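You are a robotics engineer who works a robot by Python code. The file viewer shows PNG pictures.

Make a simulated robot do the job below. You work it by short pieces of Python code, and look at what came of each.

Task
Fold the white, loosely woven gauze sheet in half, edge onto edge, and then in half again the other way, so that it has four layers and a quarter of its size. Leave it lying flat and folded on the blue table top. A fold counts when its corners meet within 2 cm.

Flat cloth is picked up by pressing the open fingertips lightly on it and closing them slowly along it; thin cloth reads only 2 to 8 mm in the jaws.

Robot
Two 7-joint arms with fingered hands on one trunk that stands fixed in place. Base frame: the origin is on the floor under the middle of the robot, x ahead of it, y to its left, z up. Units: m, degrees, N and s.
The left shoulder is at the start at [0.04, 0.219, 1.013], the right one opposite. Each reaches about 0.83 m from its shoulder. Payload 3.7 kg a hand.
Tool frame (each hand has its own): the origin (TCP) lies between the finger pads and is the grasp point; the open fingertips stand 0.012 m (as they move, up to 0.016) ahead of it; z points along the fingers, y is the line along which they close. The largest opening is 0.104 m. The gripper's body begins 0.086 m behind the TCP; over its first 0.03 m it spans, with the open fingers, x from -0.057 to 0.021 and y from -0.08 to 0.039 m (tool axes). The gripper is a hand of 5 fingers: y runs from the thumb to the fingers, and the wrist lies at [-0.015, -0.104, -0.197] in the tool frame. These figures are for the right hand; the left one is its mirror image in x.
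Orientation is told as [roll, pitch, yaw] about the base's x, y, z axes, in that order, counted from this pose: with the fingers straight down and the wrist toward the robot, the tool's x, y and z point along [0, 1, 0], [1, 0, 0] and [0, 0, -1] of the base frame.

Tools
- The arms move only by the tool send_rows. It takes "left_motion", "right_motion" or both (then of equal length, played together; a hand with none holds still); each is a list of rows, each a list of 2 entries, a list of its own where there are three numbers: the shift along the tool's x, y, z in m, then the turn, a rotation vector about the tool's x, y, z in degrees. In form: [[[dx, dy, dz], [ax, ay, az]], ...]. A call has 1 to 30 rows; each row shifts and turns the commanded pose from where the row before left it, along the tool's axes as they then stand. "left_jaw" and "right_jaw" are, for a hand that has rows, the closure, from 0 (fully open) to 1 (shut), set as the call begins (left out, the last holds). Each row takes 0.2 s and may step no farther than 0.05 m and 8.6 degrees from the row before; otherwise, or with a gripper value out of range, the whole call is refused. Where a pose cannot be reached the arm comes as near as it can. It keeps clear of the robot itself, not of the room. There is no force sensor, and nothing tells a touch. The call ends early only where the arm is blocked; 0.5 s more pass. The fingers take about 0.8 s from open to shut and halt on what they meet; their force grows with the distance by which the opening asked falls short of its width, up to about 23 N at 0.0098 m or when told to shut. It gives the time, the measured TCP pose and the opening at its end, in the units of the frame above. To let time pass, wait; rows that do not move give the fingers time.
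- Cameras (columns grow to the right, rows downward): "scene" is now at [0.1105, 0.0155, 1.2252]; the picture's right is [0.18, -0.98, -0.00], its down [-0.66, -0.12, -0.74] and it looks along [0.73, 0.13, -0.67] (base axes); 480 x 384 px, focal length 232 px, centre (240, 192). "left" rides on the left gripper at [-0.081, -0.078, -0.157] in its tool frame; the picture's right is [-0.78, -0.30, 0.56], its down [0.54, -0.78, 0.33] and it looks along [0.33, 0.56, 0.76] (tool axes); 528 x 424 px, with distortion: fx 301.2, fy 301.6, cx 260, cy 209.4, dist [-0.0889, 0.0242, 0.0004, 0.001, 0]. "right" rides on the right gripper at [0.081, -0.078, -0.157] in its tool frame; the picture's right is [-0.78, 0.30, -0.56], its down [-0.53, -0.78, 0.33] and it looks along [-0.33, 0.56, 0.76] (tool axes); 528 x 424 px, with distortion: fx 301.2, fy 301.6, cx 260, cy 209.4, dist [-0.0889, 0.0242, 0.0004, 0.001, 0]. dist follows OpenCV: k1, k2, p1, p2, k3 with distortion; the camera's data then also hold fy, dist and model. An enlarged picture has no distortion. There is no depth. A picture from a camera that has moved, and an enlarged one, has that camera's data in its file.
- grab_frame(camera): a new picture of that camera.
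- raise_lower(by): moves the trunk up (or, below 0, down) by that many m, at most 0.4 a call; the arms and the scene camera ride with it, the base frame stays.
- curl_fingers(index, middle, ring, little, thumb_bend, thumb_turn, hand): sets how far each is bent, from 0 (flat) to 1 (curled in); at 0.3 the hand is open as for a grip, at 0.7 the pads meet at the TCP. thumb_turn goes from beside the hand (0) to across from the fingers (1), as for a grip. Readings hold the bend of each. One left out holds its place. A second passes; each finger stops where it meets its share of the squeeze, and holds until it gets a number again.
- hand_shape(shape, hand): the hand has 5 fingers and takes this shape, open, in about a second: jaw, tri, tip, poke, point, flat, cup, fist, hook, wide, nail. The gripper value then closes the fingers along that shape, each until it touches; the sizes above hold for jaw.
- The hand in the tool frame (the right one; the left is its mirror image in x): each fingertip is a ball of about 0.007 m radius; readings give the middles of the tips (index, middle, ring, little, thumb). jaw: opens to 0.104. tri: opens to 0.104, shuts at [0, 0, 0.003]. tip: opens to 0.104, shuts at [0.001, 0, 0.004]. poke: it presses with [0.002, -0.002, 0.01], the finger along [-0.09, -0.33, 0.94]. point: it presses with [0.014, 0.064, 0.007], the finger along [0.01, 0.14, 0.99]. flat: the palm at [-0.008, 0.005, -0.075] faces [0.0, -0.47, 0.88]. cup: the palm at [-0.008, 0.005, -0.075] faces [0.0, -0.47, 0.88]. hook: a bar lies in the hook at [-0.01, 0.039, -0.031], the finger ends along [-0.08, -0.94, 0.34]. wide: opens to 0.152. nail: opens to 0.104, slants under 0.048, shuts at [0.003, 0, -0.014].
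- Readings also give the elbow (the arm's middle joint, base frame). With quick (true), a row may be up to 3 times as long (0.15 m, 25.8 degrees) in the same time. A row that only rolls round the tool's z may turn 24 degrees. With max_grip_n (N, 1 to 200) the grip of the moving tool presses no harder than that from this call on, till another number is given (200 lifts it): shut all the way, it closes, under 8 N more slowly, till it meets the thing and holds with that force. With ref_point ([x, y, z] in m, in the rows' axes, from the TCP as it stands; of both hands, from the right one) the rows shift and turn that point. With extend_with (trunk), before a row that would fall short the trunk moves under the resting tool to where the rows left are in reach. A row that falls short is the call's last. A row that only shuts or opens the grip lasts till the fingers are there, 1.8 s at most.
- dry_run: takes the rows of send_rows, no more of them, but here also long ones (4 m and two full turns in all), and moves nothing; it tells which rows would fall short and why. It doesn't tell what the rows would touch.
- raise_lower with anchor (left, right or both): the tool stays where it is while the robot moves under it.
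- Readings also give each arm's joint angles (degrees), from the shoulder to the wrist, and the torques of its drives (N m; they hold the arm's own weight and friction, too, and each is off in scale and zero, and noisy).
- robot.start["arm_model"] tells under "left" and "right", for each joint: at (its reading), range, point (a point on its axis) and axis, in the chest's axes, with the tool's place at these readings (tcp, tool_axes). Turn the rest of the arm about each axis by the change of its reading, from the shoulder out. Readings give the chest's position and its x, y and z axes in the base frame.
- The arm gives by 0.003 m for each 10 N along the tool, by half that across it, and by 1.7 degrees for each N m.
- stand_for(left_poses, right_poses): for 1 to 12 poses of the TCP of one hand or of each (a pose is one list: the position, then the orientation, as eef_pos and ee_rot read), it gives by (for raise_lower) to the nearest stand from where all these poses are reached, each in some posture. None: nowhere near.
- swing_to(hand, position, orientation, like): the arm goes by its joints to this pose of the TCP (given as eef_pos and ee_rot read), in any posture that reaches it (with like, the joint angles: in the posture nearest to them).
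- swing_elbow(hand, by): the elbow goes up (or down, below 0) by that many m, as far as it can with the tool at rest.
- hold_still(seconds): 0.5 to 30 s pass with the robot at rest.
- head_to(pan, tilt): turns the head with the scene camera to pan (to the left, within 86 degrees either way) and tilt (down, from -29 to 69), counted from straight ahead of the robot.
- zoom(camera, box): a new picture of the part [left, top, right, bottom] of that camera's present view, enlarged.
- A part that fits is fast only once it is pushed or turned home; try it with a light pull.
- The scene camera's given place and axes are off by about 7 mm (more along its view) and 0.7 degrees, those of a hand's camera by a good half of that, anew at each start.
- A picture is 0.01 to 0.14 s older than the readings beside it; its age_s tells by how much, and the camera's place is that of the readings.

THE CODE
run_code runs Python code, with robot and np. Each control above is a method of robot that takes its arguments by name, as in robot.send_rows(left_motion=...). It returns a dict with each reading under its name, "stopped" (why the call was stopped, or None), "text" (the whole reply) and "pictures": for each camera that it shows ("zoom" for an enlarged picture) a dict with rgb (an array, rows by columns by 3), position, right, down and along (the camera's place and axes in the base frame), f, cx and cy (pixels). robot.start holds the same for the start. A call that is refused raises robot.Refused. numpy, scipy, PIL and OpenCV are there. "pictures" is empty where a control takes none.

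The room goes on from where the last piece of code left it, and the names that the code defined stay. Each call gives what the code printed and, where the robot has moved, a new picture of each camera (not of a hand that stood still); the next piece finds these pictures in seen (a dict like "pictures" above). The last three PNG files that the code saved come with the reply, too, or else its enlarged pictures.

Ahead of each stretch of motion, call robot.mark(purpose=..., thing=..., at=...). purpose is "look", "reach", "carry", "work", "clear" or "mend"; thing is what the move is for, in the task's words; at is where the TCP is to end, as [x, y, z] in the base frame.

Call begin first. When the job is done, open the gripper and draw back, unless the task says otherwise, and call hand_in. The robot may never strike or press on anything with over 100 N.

Request:
begin()

```text
The code runs in /workdir/runs/start0.
time_s: 0.0
left_eef_pos: [0.468, 0.1535, 1.0167]
left_ee_rot: [0.0, -0.1, 0.0]
left_gripper_width: 0.1035
left_shape: jaw
left_bend: [0.3, 0.3, 0.3, 0.3, 0.3, 0.97]
left_fingertips: [[-0.0061, 0.0584, 0.0034], [0.0112, 0.0586, 0.0037], [0.0281, 0.0587, 0.0001], [0.0431, 0.0578, -0.0194], [0.0003, -0.0593, 0.0018]]
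left_joint angles: [90.3, 35.0, -48.5, 110.2, 66.2, -115.2, 58.9]
left_joint torques: [11.58, -1.05, 3.04, -0.29, -0.61, 0.24, -0.05]
left_elbow: [0.3067, 0.3914, 1.0286]
right_eef_pos: [0.5248, -0.2696, 0.9854]
right_ee_rot: [-0.1, 0.2, 0.1]
right_gripper_width: 0.1036
right_shape: jaw
right_bend: [0.3, 0.3, 0.3, 0.3, 0.3, 0.97]
right_fingertips: [[0.0067, 0.0578, 0.0024], [-0.0116, 0.0589, 0.0039], [-0.0288, 0.0589, 0.0], [-0.0429, 0.0565, -0.0186], [0.0002, -0.0592, 0.0018]]
right_joint angles: [76.4, 43.3, -34.9, 100.6, 57.3, -108.5, 34.4]
right_joint torques: [13.69, 1.12, 4.56, 1.24, -0.42, 0.63, -0.08]
right_elbow: [0.2774, -0.4262, 0.9738]
trunk travel left (down, up): [-0.25, 0.221]
chest position: [0.0019, -0.0002, 1.0131]
chest axes: [[1.0, -0.0002, -0.0018], [0.0002, 1.0, 0.0004], [0.0018, -0.0004, 1.0]]
head pan, tilt: [10.2, 42.0]
at 0 s; pictures: scene, right, left
```

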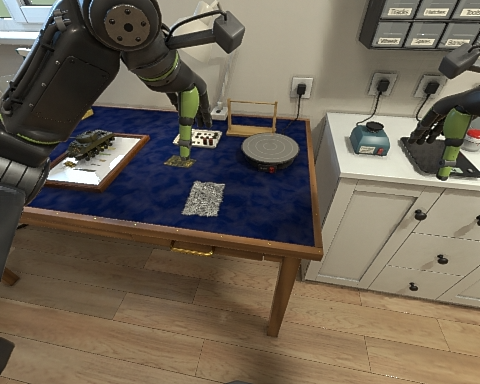

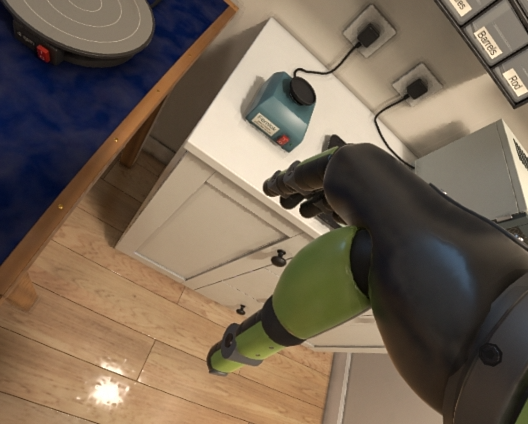

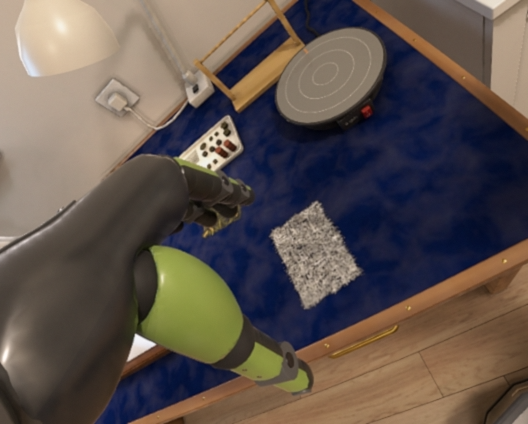

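```python
import pprint
print(robot.start.keys())
for k,p in robot.start['pictures'].items():
    print(k,{a:b for a,b in p.items() if a!='rgb'})
pprint.pprint(robot.start['arm_model'])
z1=robot.zoom(camera='scene',box=[165,166,245,230])
z2=robot.zoom(camera='left',box=[240,190,390,320])
print(z1['text']);print(z2['text'])
for z in (z1,z2):
    p=z['pictures']['zoom'];print({a:b for a,b in p.items() if a!='rgb'},p['rgb'].shape)
```

```text
dict_keys(['stopped', 'text', 'time_s', 'left_eef_pos', 'left_ee_rot', 'left_gripper_width', 'left_shape', 'left_bend', 'left_fingertips', 'left_joint angles', 'left_joint torques', 'left_elbow', 'right_eef_pos', 'right_ee_rot', 'right_gripper_width', 'right_shape', 'right_bend', 'right_fingertips', 'right_joint angles', 'right_joint torques', 'right_elbow', 'trunk travel left (down, up)', 'chest position', 'chest axes', 'head pan, tilt', 'pictures', 'arm_model'])
scene {'position': array([0.1105, 0.0155, 1.2252]), 'right': array([ 1.777e-01, -9.841e-01, -7.000e-04]), 'down': array([-0.6592, -0.1185, -0.7426]), 'along': array([ 0.7307,  0.1325, -0.6698]), 'f': 231.8, 'cx': 240.0, 'cy': 192.0, 'age_s': 0.018}
right {'position': array([ 0.4476, -0.1877,  1.1441]), 'right': array([ 0.2966, -0.7762,  0.5563]), 'down': array([-0.7768, -0.5349, -0.3323]), 'along': array([ 0.5555, -0.3336, -0.7616]), 'f': 301.2, 'cx': 260.0, 'cy': 209.4, 'fy': 301.6, 'dist': array([-0.0889,  0.0242,  0.0004,  0.001 ,  0.    ]), 'model': 'radial', 'age_s': 0.035}
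left {'position': array([0.3904, 0.0721, 1.173 ]), 'right': array([-0.2972, -0.7751, -0.5576]), 'down': array([-0.7767,  0.5359, -0.331 ]), 'along': array([ 0.5553,  0.3347, -0.7613]), 'f': 301.2, 'cx': 260.0, 'cy': 209.4, 'fy': 301.6, 'dist': array([-0.0889,  0.0242,  0.0004,  0.001 ,  0.    ]), 'model': 'radial', 'age_s': 0.015}
{'left': {'at': [90.35, 35.01, -48.54, 110.23, 66.24, -115.19, 58.87],
          'axis': [[0.0, -1.0, 0.0004],
                   [-0.0079, 0.0004, 1.0],
                   [-0.819, -0.5737, -0.0062],
                   [0.3857, -0.5426, -0.7462],
                   [-0.1153, 0.7741, -0.6224],
                   [-0.6824, -0.5171, -0.5167],
                   [-0.6041, 0.0009, 0.7969]],
          'point': [[0.0382, 0.151, 0.0006],
                    [0.0382, 0.2196, 0.0006],
                    [0.1161, 0.2742, 0.0012],
                    [0.3064, 0.3893, 0.0158],
                    [0.3356, 0.3233, 0.0789],
                    [0.3585, 0.1691, 0.2028],
                    [0.3917, 0.1691, 0.159]],
          'range': [[-66.0, 170.0],
                    [-23.0, 147.0],
                    [-147.0, 147.0],
                    [2.0, 144.0],
                    [-164.0, 164.0],
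                    [-115.0, 115.0],
                    [-172.0, 172.0]],
          'slides': [False, False, False, False, False, False, False],
          'tcp': [0.4635, 0.1539, 0.0059],
          'tool_axes': [[0.0004, 1.0, -0.0009],
                        [1.0, -0.0004, 0.0029],
                        [0.0029, -0.0009, -1.0]]},
 'right': {'at': [76.44, 43.31, -34.92, 100.59, 57.28, -108.46, 34.36],
           'axis': [[0.0, -1.0, 0.0004],
                    [-0.2327, -0.0004, -0.9725],
                    [0.7077, -0.686, -0.169],
                    [-0.4139, -0.5964, 0.6878],
                    [0.4329, 0.5358, 0.725],
                    [0.4501, -0.8252, 0.3411],
                    [0.6038, -0.0001, -0.7971]],
           'point': [[0.0382, -0.1502, 0.0007],
                     [0.0382, -0.2187, 0.0007],
                     [0.1055, -0.284, -0.0153],
                     [0.2741, -0.428, -0.0387],
                     [0.3307, -0.3898, 0.0285],
                     [0.4168, -0.2831, 0.1728],
                     [0.45, -0.2831, 0.129]],
           'range': [[-66.0, 170.0],
                     [-23.0, 147.0],
                     [-147.0, 147.0],
                     [2.0, 144.0],
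                     [-164.0, 164.0],
                     [-115.0, 115.0],
                     [-172.0, 172.0]],
           'slides': [False, False, False, False, False, False, False],
           'tcp': [0.5218, -0.2681, -0.0242],
           'tool_axes': [[-0.0003, 1.0, -0.0004],
                         [1.0, 0.0003, 0.0025],
                         [0.0025, -0.0004, -1.0]]}}
6.00 times; it has an f, cx and cy of its own
3.20 times; it has an f, cx and cy of its own
{'position': array([0.1105, 0.0155, 1.2252]), 'right': array([ 1.777e-01, -9.841e-01, -7.000e-04]), 'down': array([-0.6592, -0.1185, -0.7426]), 'along': array([ 0.7307,  0.1325, -0.6698]), 'f': 1390.9, 'cx': 450.0, 'cy': 156.0, 'age_s': 0.018} (384, 480, 3)
{'position': array([0.3904, 0.0721, 1.173 ]), 'right': array([-0.2972, -0.7751, -0.5576]), 'down': array([-0.7767,  0.5359, -0.331 ]), 'along': array([ 0.5553,  0.3347, -0.7613]), 'f': 962.4, 'cx': 83.3, 'cy': 62.8, 'age_s': 0.015} (425, 528, 3)
at 0 s; pictures: 002_zoom.png, 003_zoom.png
```

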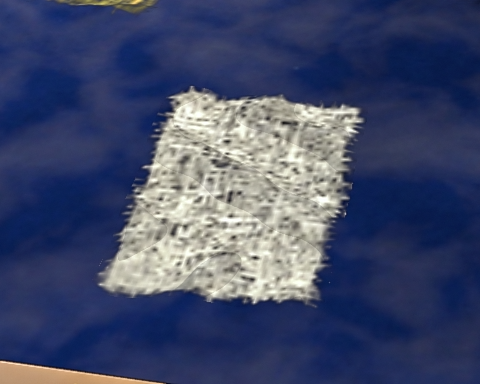

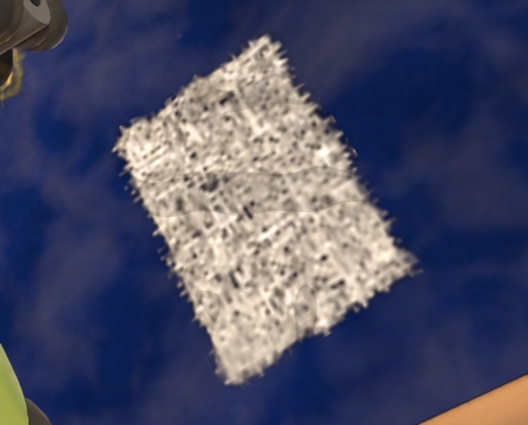

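```python
import cv2
from PIL import Image
def ray(p,uv):
    u,v=uv
    if 'dist' in p and p.get('dist') is not None:
        K=np.array([[p['f'],0,p['cx']],[0,p.get('fy',p['f']),p['cy']],[0,0,1]])
        x,y=cv2.undistortPoints(np.array([[[u,v]]],float),K,np.array(p['dist'],float))[0,0]
    else:
        x=(u-p['cx'])/p['f'];y=(v-p['cy'])/p['f']
    d=x*p['right']+y*p['down']+p['along']
    return p['position'],d/np.linalg.norm(d)
def tri(*rs):
    A=np.zeros((3,3));b=np.zeros(3)
    for o,d in rs:
        M=np.eye(3)-np.outer(d,d);A+=M;b+=M@o
    X=np.linalg.solve(A,b)
    return X,[np.linalg.norm(np.cross(X-o,d)) for o,d in rs]
def onz(p,uv,z):
    o,d=ray(p,uv);return o+d*(z-o[2])/d[2]
def proj(p,X):
    X=np.atleast_2d(X)-p['position']
    c=np.stack([X@p['right'],X@p['down'],X@p['along']],1)
    x=c[:,0]/c[:,2];y=c[:,1]/c[:,2]
    if p.get('dist') is not None:
        k1,k2,p1,p2,k3=p['dist'];r2=x*x+y*y;s=1+k1*r2+k2*r2*r2+k3*r2**3
        x,y=x*s+2*p1*x*y+p2*(r2+2*x*x),y*s+p1*(r2+2*y*y)+2*p2*x*y
    return np.stack([x*p['f']+p['cx'],y*p.get('fy',p['f'])+p['cy']],1)
np.set_printoptions(precision=4,suppress=True)
S=z1['pictures']['zoom'];L=z2['pictures']['zoom']
cs={'FL':((178,93),(116,140)),'FR':((361,109),(268,37)),'NR':((317,303),(418,268)),'NL':((100,287),(229,385))}
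for k,(a,b) in cs.items():
    print(k,*tri(ray(S,a),ray(L,b)))
for k in ('scene','left','right'):
    Image.fromarray(robot.start['pictures'][k]['rgb']).resize((1440,1152) if k=='scene' else (1320,1060),Image.LANCZOS).save(f'{k}_big.png')
```

```text
FL [0.6342 0.2517 0.7659] [np.float64(0.002132749979506539), np.float64(0.0021327499795067)]
FR [0.6326 0.1541 0.7715] [np.float64(0.0018205247299958112), np.float64(0.0018205247299957887)]
NR [0.5027 0.1442 0.7697] [np.float64(0.0015939756211387677), np.float64(0.0015939756211387724)]
NL [0.4965 0.2421 0.7674] [np.float64(0.00163731243817868), np.float64(0.0016373124381786582)]
at 0 s; pictures: scene_big.png, left_big.png, right_big.png
```

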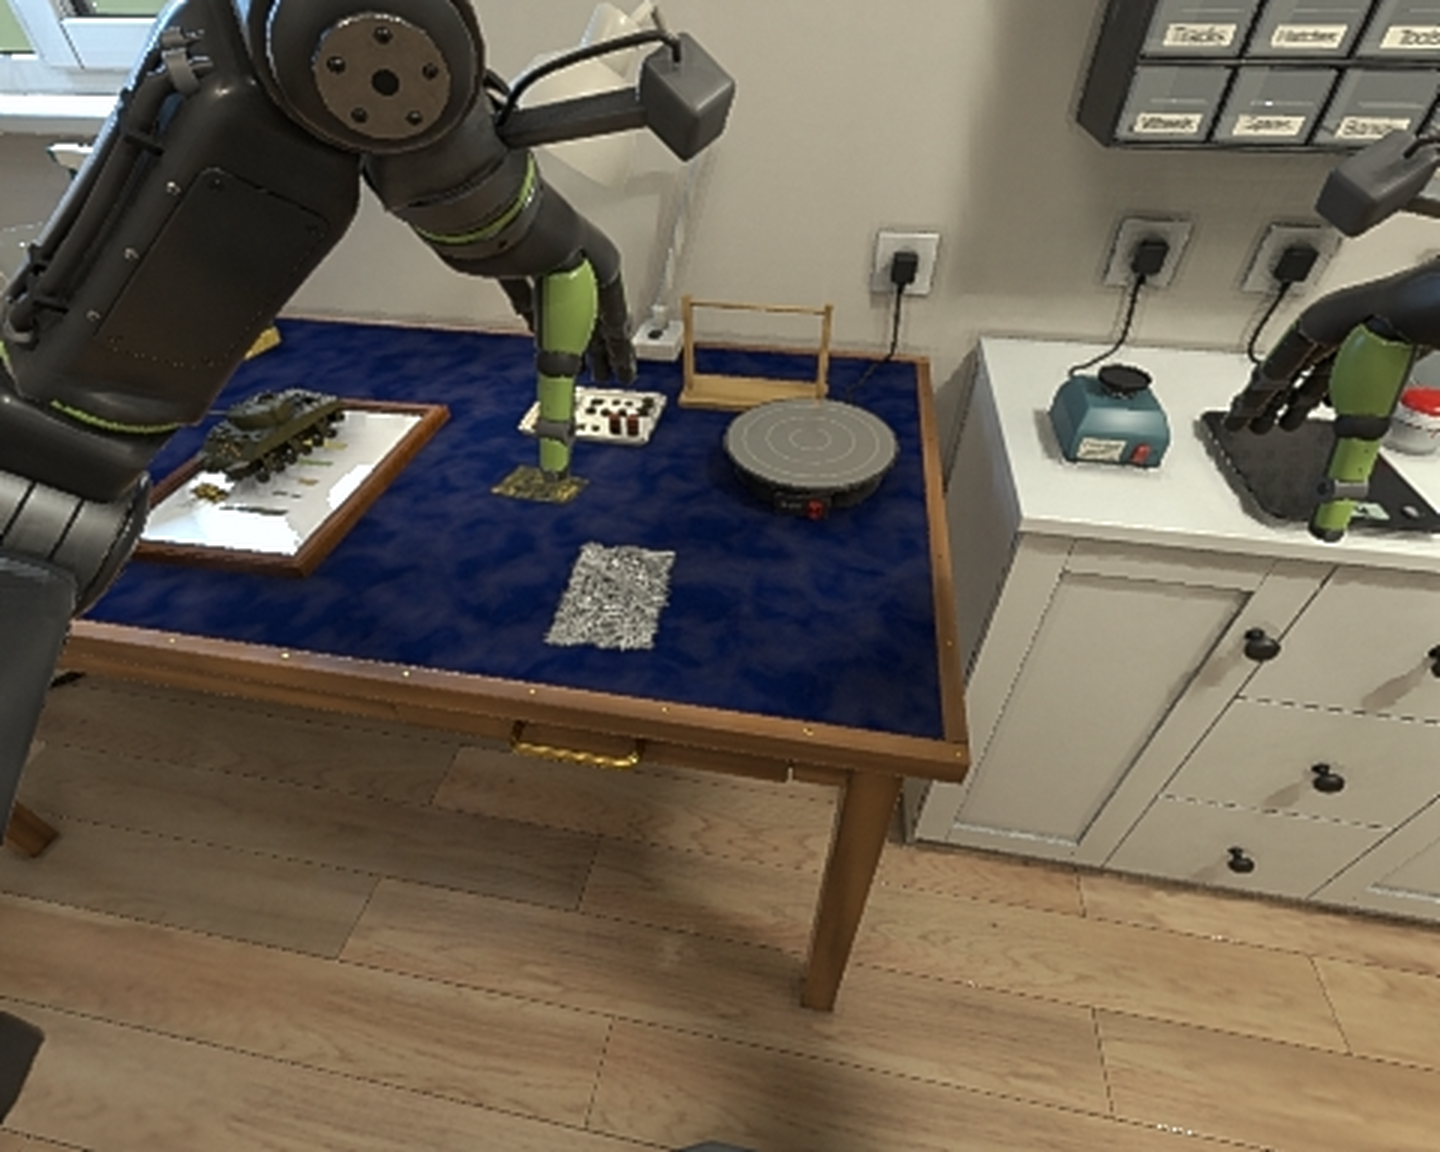

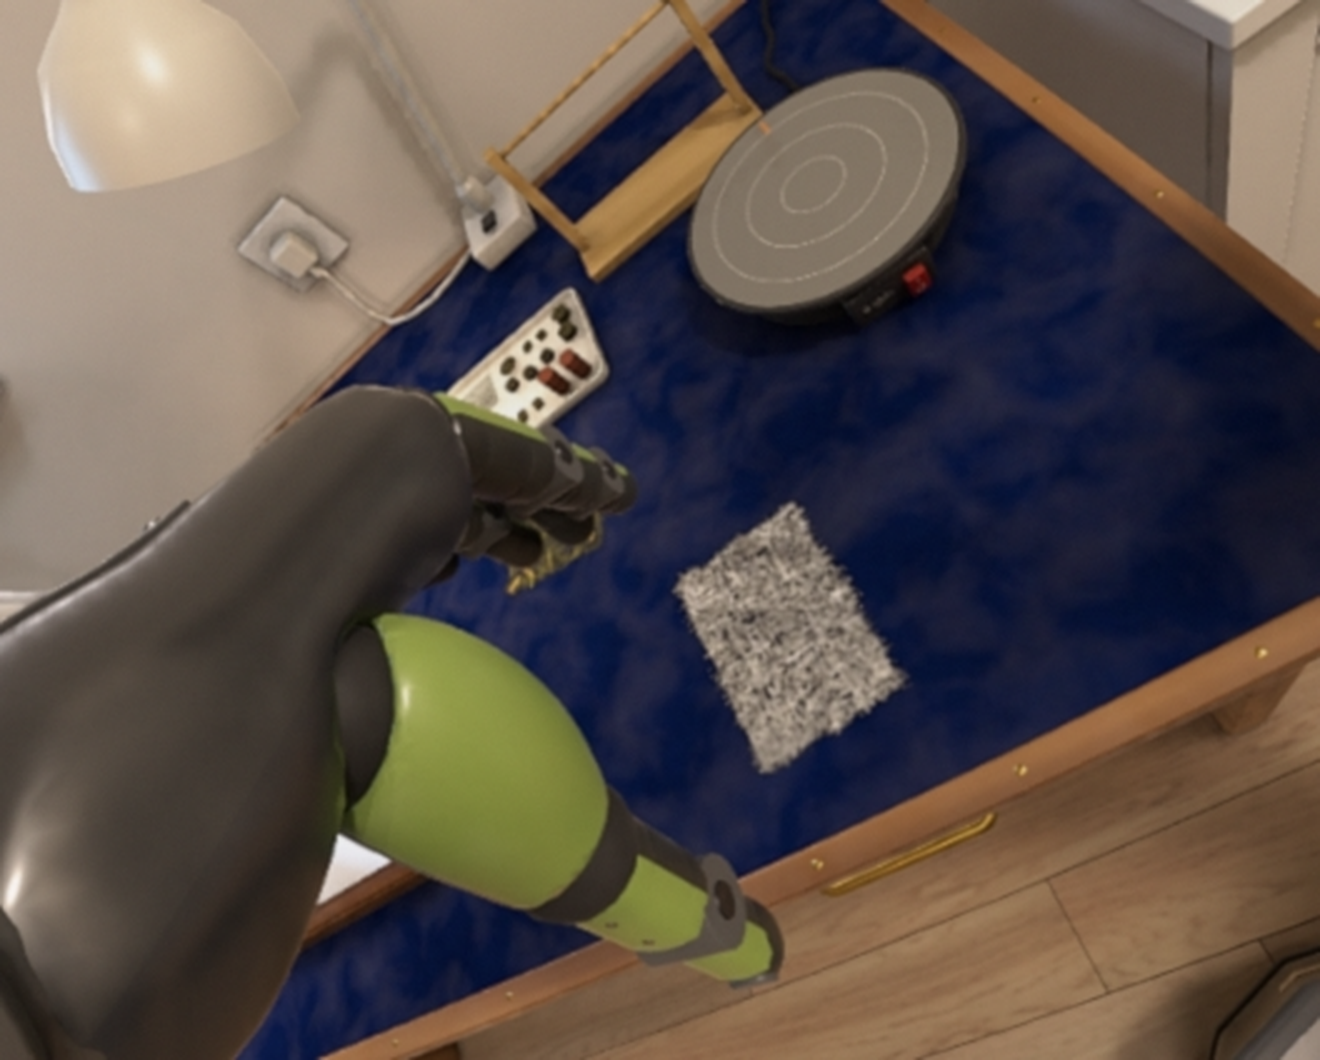

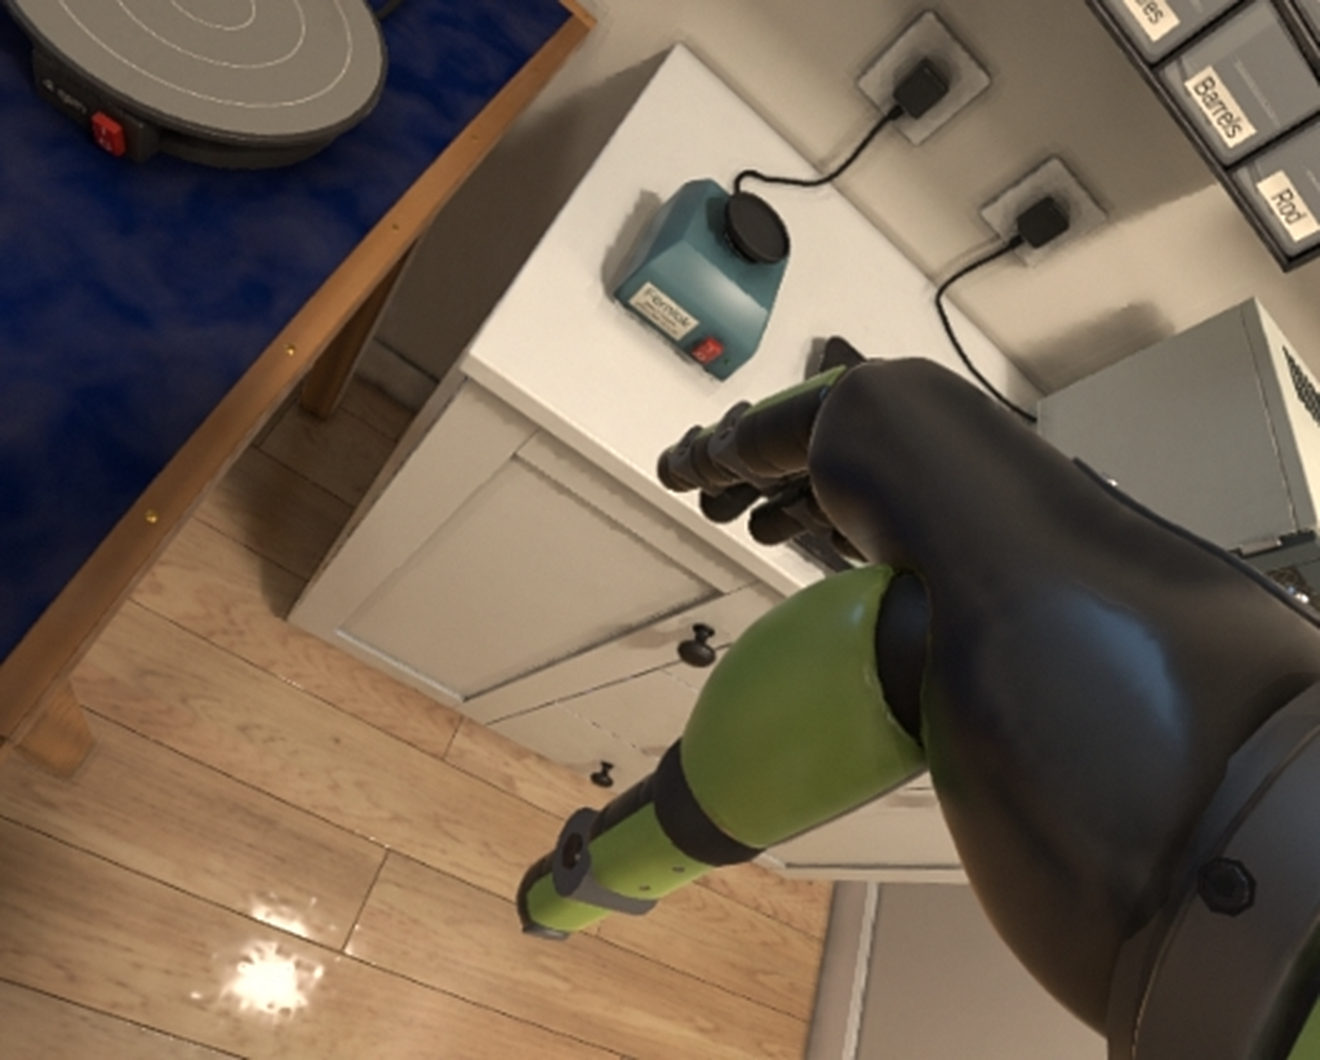

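```python
zs=[]
for box in ([262,195,350,266],[284,245,372,316]):
    z=robot.zoom(camera='left',box=box);zs.append(z['pictures']['zoom'])
for i,p in enumerate(zs):
    Image.fromarray(p['rgb']).resize((1056,850),Image.LANCZOS).save(f'z{i}.png')
def topview(p,z,x0=0.46,x1=0.68,y0=0.09,y1=0.31,res=0.00025,grid=0.02):
    xs=np.arange(x1,x0,-res);ys=np.arange(y1,y0,-res)
    Y,X=np.meshgrid(ys,xs)
    P=np.stack([X.ravel(),Y.ravel(),np.full(X.size,z)],1)
    uv=proj(p,P).astype(np.float32).reshape(X.shape+(2,))
    im=cv2.remap(np.ascontiguousarray(p['rgb']),uv[...,0]-0.5,uv[...,1]-0.5,cv2.INTER_CUBIC)
    if grid:
        ov=im.copy()
        for x in np.arange(np.ceil(x0/grid)*grid,x1,grid):
            r=int(round((x1-x)/res));cv2.line(ov,(0,r),(im.shape[1],r),(255,255,0),1);cv2.putText(im,f'{x:.2f}',(2,r-2),0,0.45,(255,255,0),1);cv2.putText(ov,f'{x:.2f}',(2,r-2),0,0.45,(255,255,0),1)
        for y in np.arange(np.ceil(y0/grid)*grid,y1,grid):
            c=int(round((y1-y)/res));cv2.line(ov,(c,0),(c,im.shape[0]),(255,255,0),1);cv2.putText(im,f'{y:.2f}',(c+2,12),0,0.45,(255,255,0),1);cv2.putText(ov,f'{y:.2f}',(c+2,12),0,0.45,(255,255,0),1)
        im=cv2.addWeighted(im,0.7,ov,0.3,0)
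    return im
Image.fromarray(np.hstack([topview(L,0.768),topview(S,0.768)])).save('top.png')
```

```text
at 0 s; pictures: z0.png, z1.png, top.png
```

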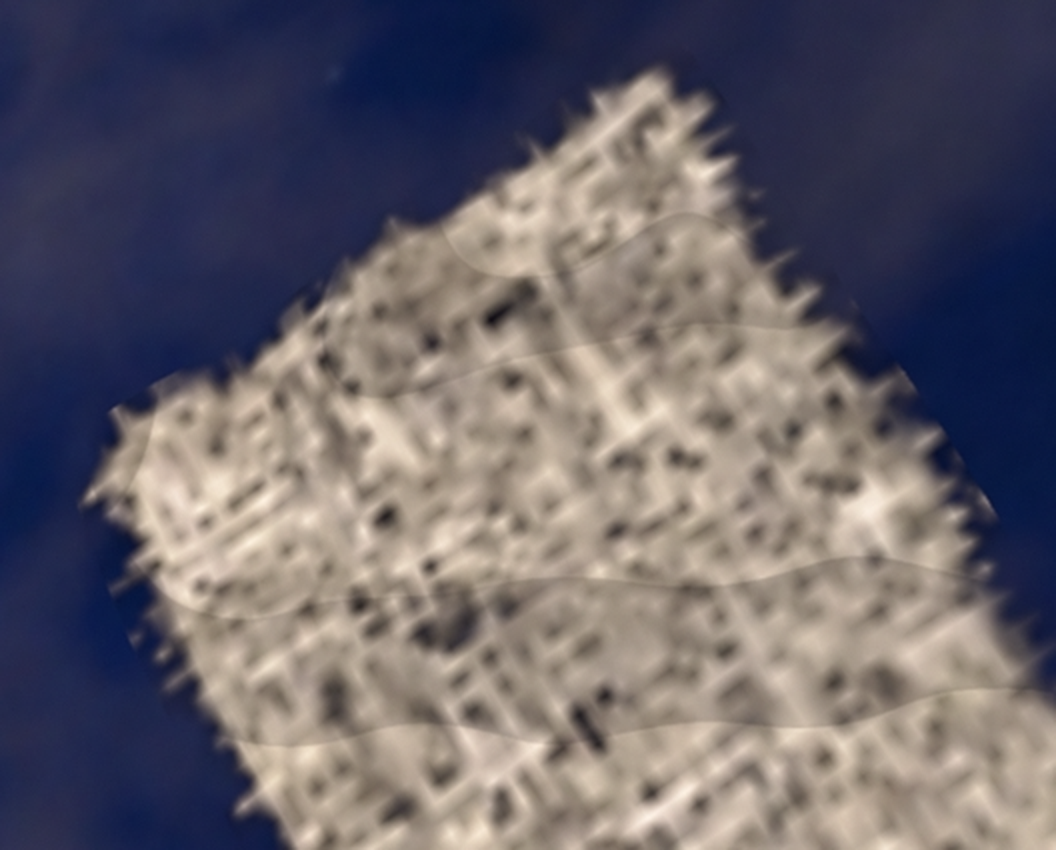

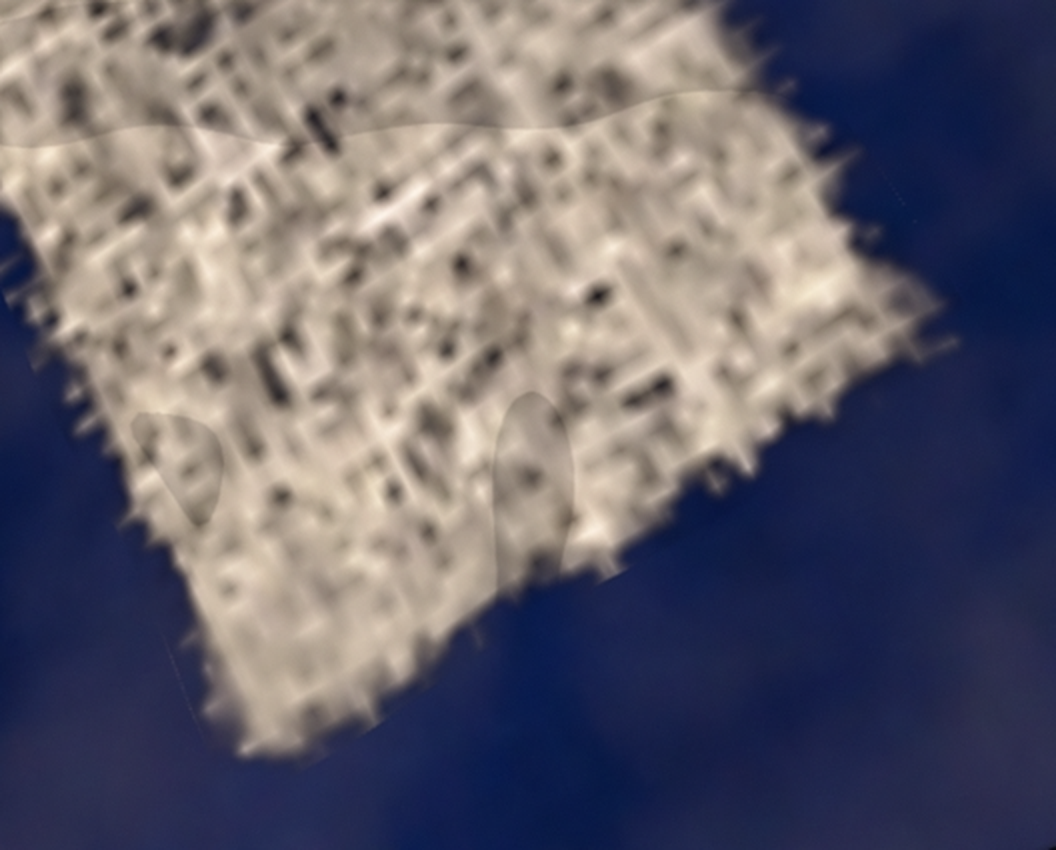

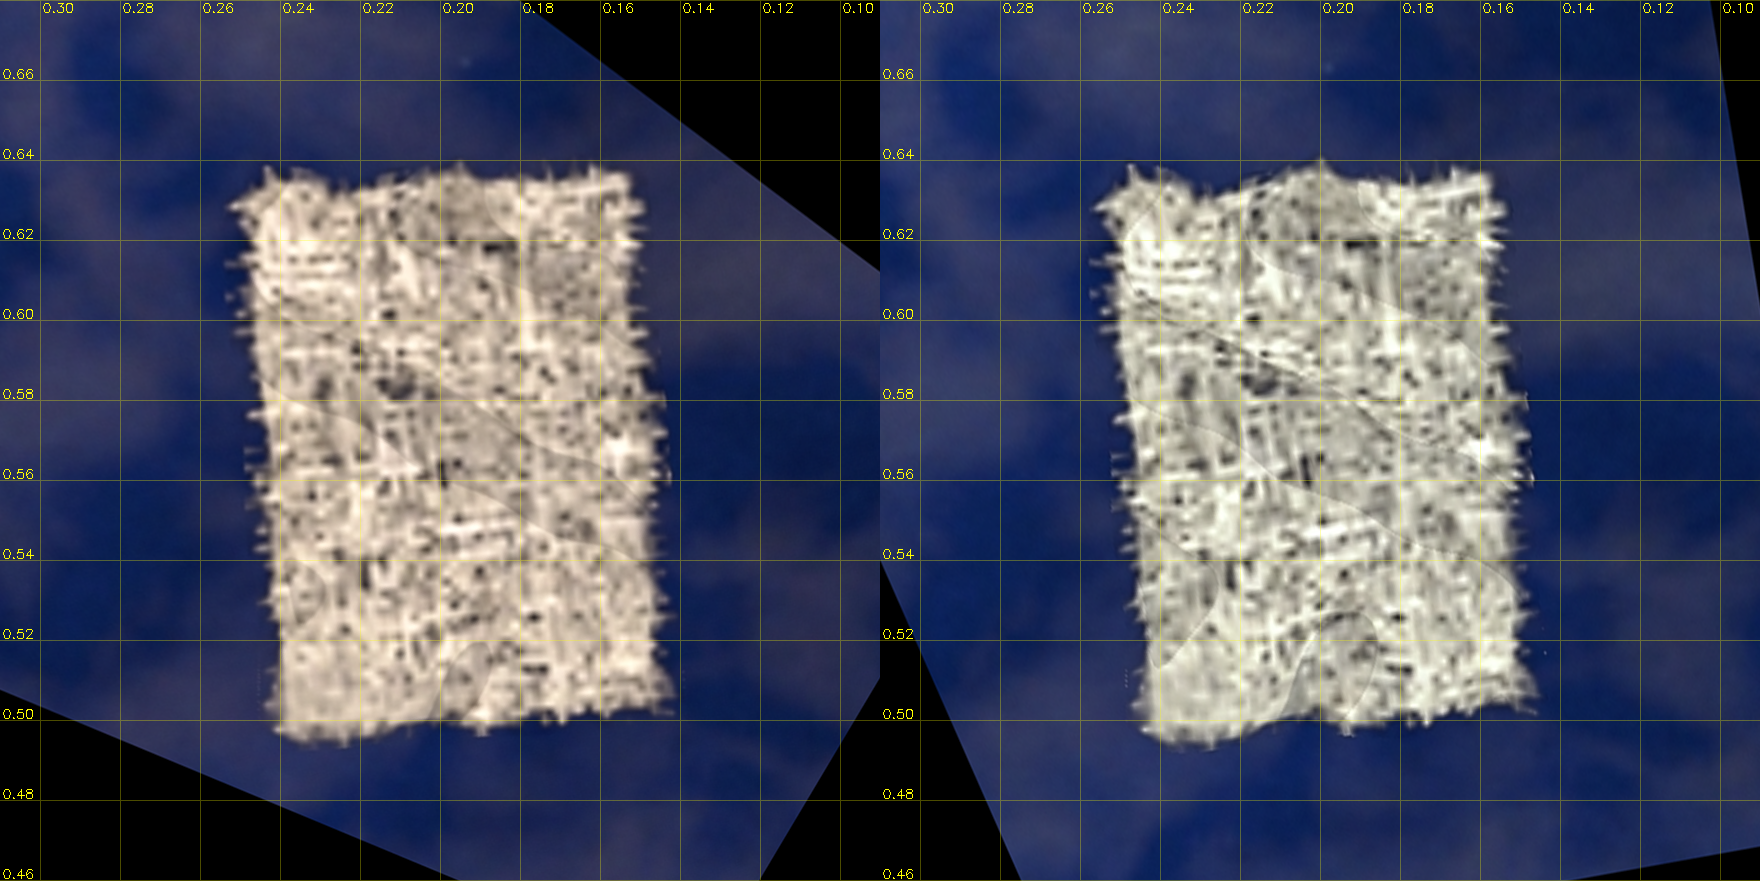

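```python
from scipy.spatial.transform import Rotation as Rot, Slerp
R0=np.array([[0,1,0],[1,0,0],[0,0,-1.]]).T
def RR(r,p,y): return Rot.from_euler('xyz',[r,p,y],degrees=True).as_matrix()@R0
def rpy(R): return Rot.from_matrix(R@R0.T).as_euler('xyz',degrees=True)
def meas(r,h): return np.array(r[h+'_eef_pos'],float),RR(*r[h+'_ee_rot'])
cmd={h:meas(robot.start,h) for h in ('left','right')}
def rows_of(start,poses):
    p,R=start;out=[]
    for q,Q in poses:
        out.append([(R.T@(q-p)).tolist(),np.degrees(Rot.from_matrix(R.T@Q).as_rotvec()).tolist()]);p,R=q,Q
    return out
def line(a,b,n,ease=False):
    sl=Slerp([0,1],Rot.from_matrix([a[1],b[1]]));out=[]
    for i in range(1,n+1):
        t=i/n
        if ease: t=0.5*t+0.5*(3*t*t-2*t**3)
        out.append((a[0]+(b[0]-a[0])*t,sl(t).as_matrix()))
    return out
C=np.array([0.567,0.196,0.768]);th=np.radians(3);U=np.array([np.cos(th),np.sin(th),0]);V=np.array([-np.sin(th),np.cos(th),0]);Z=np.array([0,0,1.])
for s in (0.055,0.05,0.045):
  for sg in (1,-1):
    gl=(C+sg*s*U+0.015*Z,RR(0,0,-87));gr=(C-sg*s*U+0.015*Z,RR(0,0,93))
    pl=(gl[0]+0.09*Z+0.03*V,gl[1]);pr=(gr[0]+0.09*Z-0.03*V,gr[1])
    a=line(cmd['left'],pl,14)+line(pl,gl,4);b=line(cmd['right'],pr,14)+line(pr,gr,4)
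    r=robot.dry_run(left_motion=rows_of(cmd['left'],a),right_motion=rows_of(cmd['right'],b))
    print(s,sg,r['text'])
```

```text
0.055 1 every row is in reach
left fingertips at the last pose, as now bent (base frame): [[0.617, 0.141, 0.78], [0.634, 0.141, 0.779], [0.651, 0.14, 0.783], [0.666, 0.144, 0.802], [0.616, 0.258, 0.781]]
right fingertips at the last pose, as now bent (base frame): [[0.504, 0.252, 0.782], [0.521, 0.254, 0.781], [0.538, 0.255, 0.785], [0.553, 0.254, 0.804], [0.516, 0.136, 0.783]]
0.055 -1 right hand would fall short: row 13, 14, 15, 16, 17 (row 13: the arm is stretched; short by 0.033 m and 6.0 degrees; no clear posture reaches the last pose from here; with extend_with the robot looks for a place from which the rows are in reach)
left fingertips at the last pose, as now bent (base frame): [[0.507, 0.135, 0.78], [0.524, 0.135, 0.779], [0.541, 0.135, 0.783], [0.556, 0.138, 0.802], [0.507, 0.252, 0.781]]
right fingertips at the last pose, as now bent (base frame): [[0.614, 0.258, 0.782], [0.631, 0.259, 0.781], [0.648, 0.26, 0.786], [0.663, 0.259, 0.805], [0.626, 0.141, 0.783]]
0.05 1 every row is in reach
left fingertips at the last pose, as now bent (base frame): [[0.611, 0.14, 0.78], [0.628, 0.14, 0.779], [0.646, 0.14, 0.783], [0.66, 0.144, 0.802], [0.611, 0.257, 0.781]]
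right fingertips at the last pose, as now bent (base frame): [[0.509, 0.252, 0.782], [0.526, 0.254, 0.781], [0.543, 0.255, 0.785], [0.558, 0.254, 0.804], [0.521, 0.136, 0.783]]
0.05 -1 right hand would fall short: row 13, 14, 15, 16, 17 (row 13: the arm is stretched; short by 0.028 m and 6.0 degrees; no clear posture reaches the last pose from here; with extend_with the robot looks for a place from which the rows are in reach)
left fingertips at the last pose, as now bent (base frame): [[0.512, 0.135, 0.78], [0.529, 0.135, 0.779], [0.546, 0.135, 0.783], [0.561, 0.138, 0.802], [0.512, 0.252, 0.781]]
right fingertips at the last pose, as now bent (base frame): [[0.609, 0.257, 0.782], [0.626, 0.259, 0.781], [0.643, 0.26, 0.785], [0.658, 0.259, 0.805], [0.621, 0.141, 0.783]]
0.045 1 every row is in reach
left fingertips at the last pose, as now bent (base frame): [[0.607, 0.14, 0.78], [0.624, 0.14, 0.779], [0.641, 0.14, 0.783], [0.656, 0.143, 0.802], [0.606, 0.257, 0.781]]
right fingertips at the last pose, as now bent (base frame): [[0.514, 0.252, 0.782], [0.531, 0.254, 0.781], [0.548, 0.255, 0.785], [0.563, 0.254, 0.804], [0.526, 0.136, 0.783]]
0.045 -1 right hand would fall short: row 13, 14, 16, 18 (row 13: the arm is stretched; short by 0.023 m and 4.0 degrees; no clear posture reaches the last pose from here; with extend_with the robot looks for a place from which the rows are in reach)
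left fingertips at the last pose, as now bent (base frame): [[0.517, 0.135, 0.78], [0.534, 0.135, 0.779], [0.551, 0.135, 0.783], [0.566, 0.139, 0.802], [0.516, 0.252, 0.781]]
right fingertips at the last pose, as now bent (base frame): [[0.604, 0.257, 0.782], [0.621, 0.259, 0.781], [0.638, 0.26, 0.785], [0.653, 0.259, 0.804], [0.616, 0.141, 0.783]]
at 0 s; pictures: scene
```

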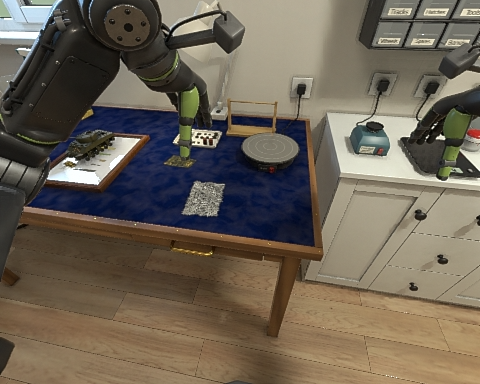

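```python
P0=robot.start['pictures']
print('lamp',tri(ray(P0['scene'],(198,37)),ray(P0['left'],(62,42))))
print('lamp rim',tri(ray(P0['scene'],(208,61)),ray(P0['left'],(110,55))))
print('switch',tri(ray(P0['scene'],(815/3,510/3)),ray(P0['left'],(917/2.5,279/2.5)),ray(P0['right'],(108/2.5,133/2.5))))
print('turntable',tri(ray(P0['scene'],(810/3,438/3)),ray(P0['left'],(813/2.5,184/2.5))))
for n,uv in dict(fret1=(495,492),fret2=(575,503),mirror=(305,573),mirror2=(448,410),edge=(600,695),edgeR=(945,738)).items(): print(n,onz(P0['scene'],(uv[0]/3,uv[1]/3),0.768))
def tilt(R,ax,deg): return Rot.from_rotvec(np.radians(deg)*np.array(ax)).as_matrix()@R
s=0.05
gl=(C+s*U+0.014*Z,RR(0,0,-87));gr=(C-s*U+0.014*Z,RR(0,0,93))
for d in (1,-1):
  for tl in (20,30):
    out={}
    for h,g,sg in (('left',gl,1),('right',gr,-1)):
        pre=(g[0]+0.09*Z+sg*0.03*V,g[1]);up=(g[0]+0.045*Z,g[1]);dn=(g[0]+d*0.05*V+0.003*Z,tilt(g[1],U,-d*tl))
        out[h+'_motion']=rows_of(cmd[h],line(cmd[h],pre,14)+line(pre,g,4)+line(g,up,2)+line(up,dn,5))
    print(d,tl,robot.dry_run(**out)['text'])
```

```text
lamp (array([0.7351, 0.2298, 1.1269]), [np.float64(0.00339911607996421), np.float64(0.003399116079964488)])
lamp rim (array([0.7351, 0.21  , 1.0818]), [np.float64(0.001418048118346937), np.float64(0.0014180481183467017)])
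switch (array([0.7227, 0.018 , 0.7752]), [np.float64(0.004590904998763596), np.float64(0.004394419886992565), np.float64(0.0024335075057893515)])
turntable (array([0.7914, 0.0351, 0.8246]), [np.float64(0.0028169129878797875), np.float64(0.002816912987879816)])
fret1 [0.7041 0.3823 0.768 ]
fret2 [0.6999 0.286  0.768 ]
mirror [0.5412 0.5098 0.768 ]
mirror2 [0.8708 0.5223 0.768 ]
edge [0.4475 0.1773 0.768 ]
edgeR [ 0.4547 -0.1003  0.768 ]
1 20 left hand would fall short: row 25 (row 25: the arm is stretched; short by 0.005 m and 2.0 degrees; the last pose is in reach with the trunk moved by -0.05 m; with extend_with the robot looks for a place from which the rows are in reach)
right hand would fall short: row 22, 23, 24, 25 (row 22: joint 2 at its end (1 is at the shoulder); short by 0.005 m and 1.0 degrees; no clear posture reaches the last pose from here; it does with the tool turned by [22.0, -19.0, 7.0] degrees about the base axes; with extend_with the robot looks for a place from which the rows are in reach)
left fingertips at the last pose, as now bent (base frame): [[0.609, 0.193, 0.803], [0.626, 0.192, 0.802], [0.643, 0.194, 0.806], [0.657, 0.204, 0.823], [0.609, 0.303, 0.763]]
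right fingertips at the last pose, as now bent (base frame): [[0.507, 0.298, 0.765], [0.524, 0.299, 0.763], [0.54, 0.301, 0.767], [0.555, 0.307, 0.786], [0.518, 0.189, 0.805]]
1 30 left hand would fall short: row 24, 25 (row 24: the arm is stretched; short by 0.007 m and 3.0 degrees; no clear posture reaches the last pose from here; it does with the tool turned by [22.0, -17.0, 11.0] degrees about the base axes; with extend_with the robot looks for a place from which the rows are in reach)
right hand would fall short: row 22, 23, 24, 25 (row 22: joint 2 at its end (1 is at the shoulder); short by 0.011 m and 5.0 degrees; no clear posture reaches the last pose from here; with extend_with the robot looks for a place from which the rows are in reach)
left fingertips at the last pose, as now bent (base frame): [[0.609, 0.197, 0.812], [0.626, 0.196, 0.811], [0.643, 0.198, 0.815], [0.657, 0.211, 0.83], [0.609, 0.298, 0.754]]
right fingertips at the last pose, as now bent (base frame): [[0.507, 0.293, 0.756], [0.524, 0.294, 0.754], [0.541, 0.297, 0.758], [0.555, 0.306, 0.775], [0.518, 0.193, 0.815]]
-1 20 every row is in reach
left fingertips at the last pose, as now bent (base frame): [[0.614, 0.095, 0.763], [0.631, 0.095, 0.762], [0.648, 0.094, 0.765], [0.663, 0.091, 0.784], [0.614, 0.205, 0.804]]
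right fingertips at the last pose, as now bent (base frame): [[0.512, 0.2, 0.804], [0.528, 0.202, 0.804], [0.545, 0.202, 0.808], [0.561, 0.194, 0.825], [0.523, 0.09, 0.765]]
-1 30 every row is in reach
left fingertips at the last pose, as now bent (base frame): [[0.614, 0.1, 0.754], [0.631, 0.1, 0.753], [0.648, 0.098, 0.755], [0.663, 0.092, 0.773], [0.614, 0.201, 0.813]]
right fingertips at the last pose, as now bent (base frame): [[0.512, 0.196, 0.814], [0.529, 0.198, 0.813], [0.546, 0.197, 0.817], [0.561, 0.187, 0.832], [0.523, 0.095, 0.756]]
at 0 s; pictures: scene
```

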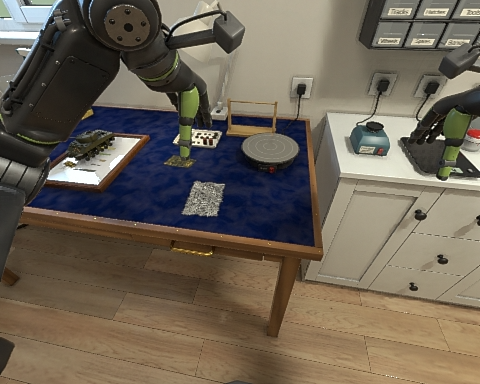

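```python
za=robot.zoom(camera='scene',box=[70,0,260,152])['pictures']['zoom']
zb=robot.zoom(camera='left',box=[0,0,220,177])['pictures']['zoom']
Image.fromarray(za['rgb']).resize((960,768),Image.LANCZOS).save('za.png')
Image.fromarray(zb['rgb']).resize((1056,850),Image.LANCZOS).save('zb.png')
print(za['rgb'].shape,zb['rgb'].shape)
```

```text
(384, 480, 3) (425, 528, 3)
at 0 s; pictures: za.png, zb.png
```

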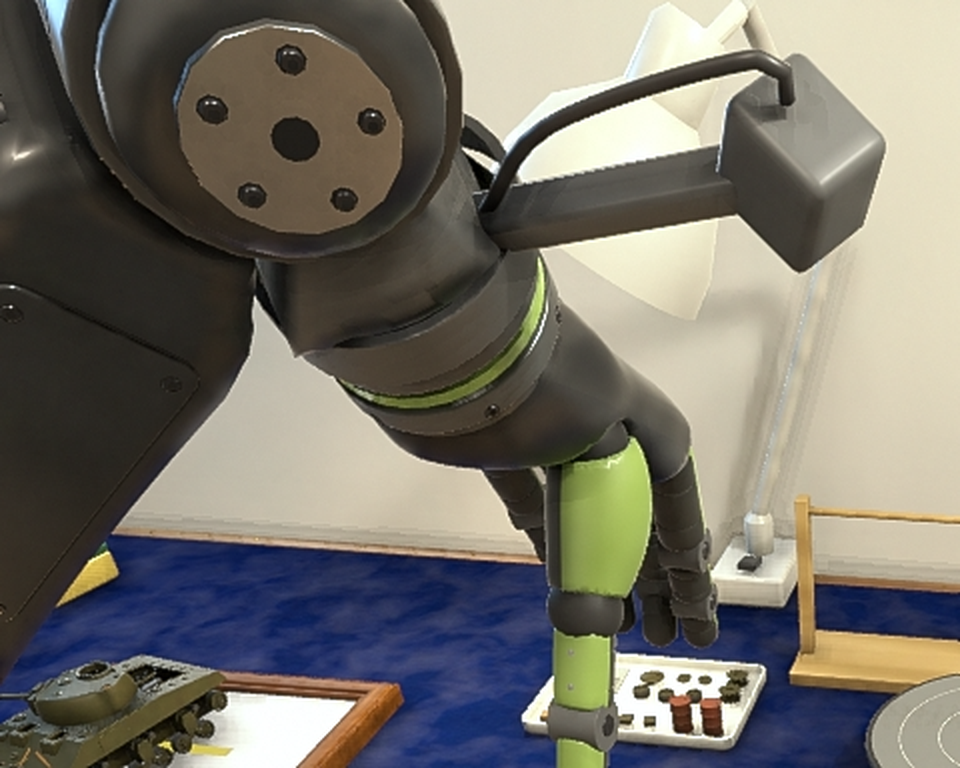

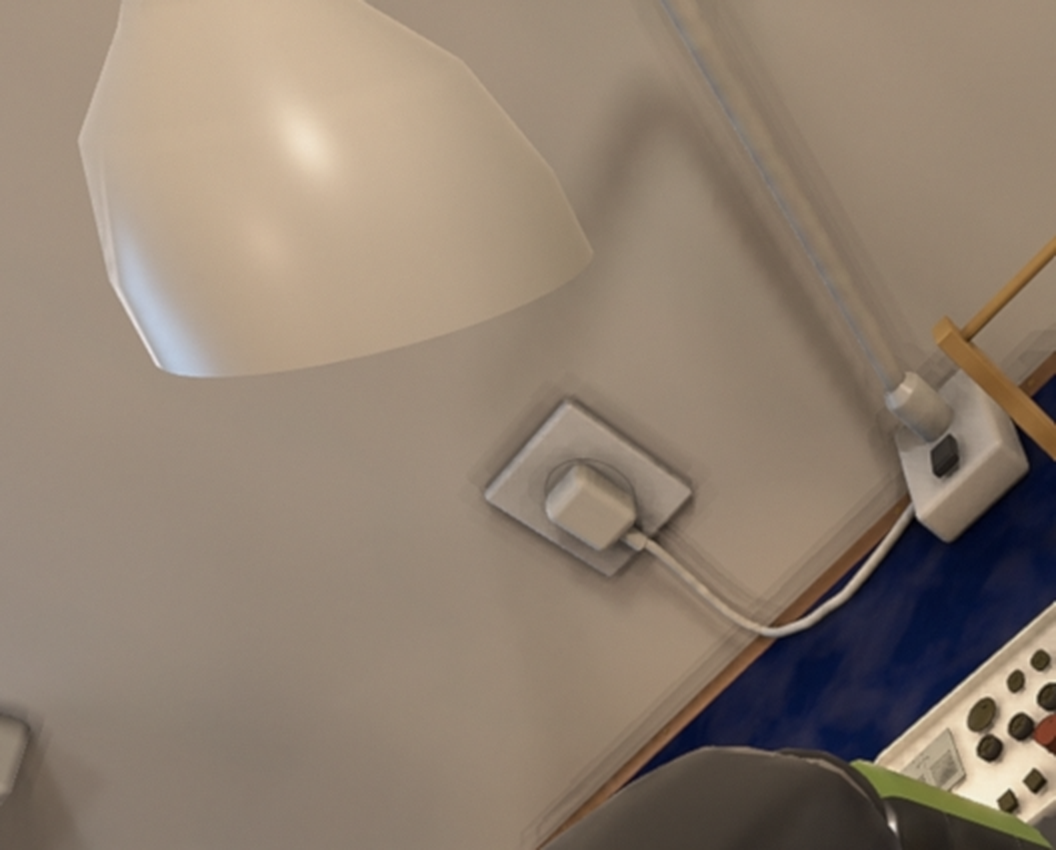

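```python
X,e=tri(ray(za,(697/2,319/2)),ray(zb,(593/2,255/2)));print('rim right',X,e)
X2,e=tri(ray(za,(715/2,235/2)),ray(zb,(553/2,170/2)));print('mid right',X2,e)
X3,e=tri(ray(za,(552/2,92/2)),ray(zb,(80/2,143/2)));print('shoulder left',X3,e)
o,d=ray(zb,(160/2,368/2))
for t in (0.38,0.40,0.42,0.44): print(t,o+t*d,proj(za,o+t*d)*2)
# own arm model
AM=robot.start['arm_model']
def fk(h,q,chest=np.array([0.0019,-0.0002,1.0131])):
    m=AM[h];R=np.eye(3);t=np.zeros(3);pts=[];axs=[]
    for i in range(7):
        a=np.array(m['axis'][i]);p=np.array(m['point'][i])
        pts.append(R@p+t+chest);axs.append(R@a)
        Ri=Rot.from_rotvec(a/np.linalg.norm(a)*np.radians(q[i]-m['at'][i])).as_matrix()
        t=t+R@(p-Ri@p);R=R@Ri
    return R@np.array(m['tcp'])+t+chest,R@np.array(m['tool_axes']).T,np.array(pts),np.array(axs)
p,R,pts,axs=fk('left',AM['left']['at'])
o,d=ray(za,(295/2,138/2));Xc,e=tri((o,d),(pts[5],axs[5]));print('wrist cap',Xc,e,np.linalg.norm(Xc-pts[5]))
print('housing radius',185/2/za['f']*np.dot(Xc+0.015*axs[5]*-1-o,za['along']))
from scipy.optimize import least_squares
def ik(h,pose,q0,chest=np.array([0.0019,-0.0002,1.0131])):
    rg=np.array(AM[h]['range'])
    def f(q):
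        p,R,_,_=fk(h,q,chest)
        return np.r_[(p-pose[0])*1000,np.degrees(Rot.from_matrix(R@pose[1].T).as_rotvec())*3,(q-q0)*0.02]
    s=least_squares(f,np.clip(q0,rg[:,0]+.1,rg[:,1]-.1),bounds=(rg[:,0],rg[:,1]));return s.x,np.linalg.norm(s.fun[:6])
for h,g,sg in (('left',gl,1),('right',gr,-1)):
    q=np.array(AM[h]['at']);pre=(g[0]+0.07*Z+sg*0.03*V,g[1])
    for po in line(cmd[h],pre,8)+[g]:
        q,e=ik(h,po,q);p,R,pts,axs=fk(h,q);print(h,q.round(0),round(e,1),'wrist',pts[5],'ax',axs[5].round(2),'elbow',pts[3].round(2))
```

```text
rim right [0.9835 0.2873 1.0153] [np.float64(0.0010102662920142772), np.float64(0.0010102662920144073)]
mid right [0.6753 0.174  1.1163] [np.float64(0.009167768426408165), np.float64(0.009167768426408221)]
shoulder left [0.9374 0.3507 1.1478] [np.float64(0.0019349738862076073), np.float64(0.001934973886207657)]
0.38 [0.7127 0.2692 1.1322] [[547.2999 187.9602]]
0.4 [0.7296 0.2796 1.13  ] [[540.6109 186.5614]]
0.42 [0.7466 0.29   1.1279] [[534.2812 185.2376]]
0.44 [0.7636 0.3004 1.1257] [[528.2825 183.9831]]
wrist cap [0.3347 0.1521 1.1971] [np.float64(0.002125346167436502), np.float64(0.00212538928831207)] 0.03599266517757058
housing radius 0.032242029203870474
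left [  85.   39.  -47.  108.   67. -106.   45.] 0.0 wrist [0.3864 0.1973 1.1932] ax [-0.69 -0.59 -0.43] elbow [0.3  0.41 1.01]
left [ 81.  41. -46. 104.  70. -98.  31.] 0.0 wrist [0.4131 0.2249 1.1726] ax [-0.7  -0.65 -0.31] elbow [0.29 0.42 0.99]
left [ 77.  42. -45.  99.  74. -92.  15.] 0.0 wrist [0.4432 0.2506 1.1521] ax [-0.69 -0.7  -0.16] elbow [0.28 0.42 0.97]
left [ 75.  41. -44.  91.  78. -89.  -2.] 0.0 wrist [0.4761 0.2739 1.1315] ax [-0.67 -0.74  0.02] elbow [0.28 0.42 0.96]
left [ 74.  39. -43.  82.  83. -88. -19.] 0.0 wrist [0.5114 0.2941 1.1109] ax [-0.62 -0.76  0.2 ] elbow [0.29 0.41 0.96]
left [ 74.  35. -43.  70.  87. -90. -37.] 0.0 wrist [0.5484 0.311  1.0904] ax [-0.53 -0.77  0.36] elbow [0.3  0.39 0.96]
left [ 77.  30. -44.  55.  89. -94. -55.] 0.0 wrist [0.5865 0.3242 1.0698] ax [-0.39 -0.77  0.49] elbow [0.32 0.37 0.96]
left [ 82.  23. -46.  32.  88. -98. -77.] 0.0 wrist [0.6249 0.3336 1.0492] ax [-0.18 -0.79  0.59] elbow [0.34 0.33 0.99]
left [ 75.  21. -47.  35.  87. -91. -78.] 0.0 wrist [0.6265 0.3037 0.9792] ax [-0.17 -0.79  0.59] elbow [0.33 0.32 0.95]
right [  74.   39.  -36.  102.   60. -105.   30.] 0.0 wrist [ 0.4253 -0.251   1.1663] ax [ 0.57 -0.77  0.3 ] elbow [ 0.29 -0.41  0.96]
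right [  73.   34.  -38.  102.   62. -101.   25.] 0.0 wrist [ 0.4337 -0.2162  1.1496] ax [ 0.67 -0.7   0.25] elbow [ 0.3  -0.39  0.95]
right [ 72.  29. -40. 100.  63. -97.  18.] 0.0 wrist [ 0.4458 -0.179   1.1329] ax [ 0.75 -0.64  0.19] elbow [ 0.32 -0.36  0.94]
right [ 72.  22. -43.  95.  65. -93.  10.] 0.0 wrist [ 0.461  -0.139   1.1162] ax [ 0.81 -0.58  0.1 ] elbow [ 0.33 -0.33  0.93]
right [ 72.  16. -46.  89.  67. -90.   0.] 0.0 wrist [ 0.4788 -0.0954  1.0994] ax [ 0.85 -0.52  0.  ] elbow [ 0.34 -0.29  0.93]
right [ 72.   8. -48.  80.  69. -87. -11.] 0.0 wrist [ 0.4983 -0.0479  1.0827] ax [ 0.87 -0.48 -0.12] elbow [ 0.35 -0.25  0.93]
right [ 74.  -1. -50.  67.  72. -85. -25.] 0.0 wrist [0.5187 0.0038 1.066 ] ax [ 0.85 -0.46 -0.25] elbow [ 0.35 -0.2   0.94]
right [ 77. -12. -50.  48.  75. -83. -42.] 0.0 wrist [0.5391 0.0598 1.0493] ax [ 0.77 -0.49 -0.4 ] elbow [ 0.34 -0.14  0.96]
right [ 72. -17. -53.  40.  73. -75. -47.] 0.0 wrist [0.5375 0.0898 0.9793] ax [ 0.71 -0.55 -0.44] elbow [ 0.33 -0.11  0.94]
at 0 s; pictures: none, as the robot has not moved
```

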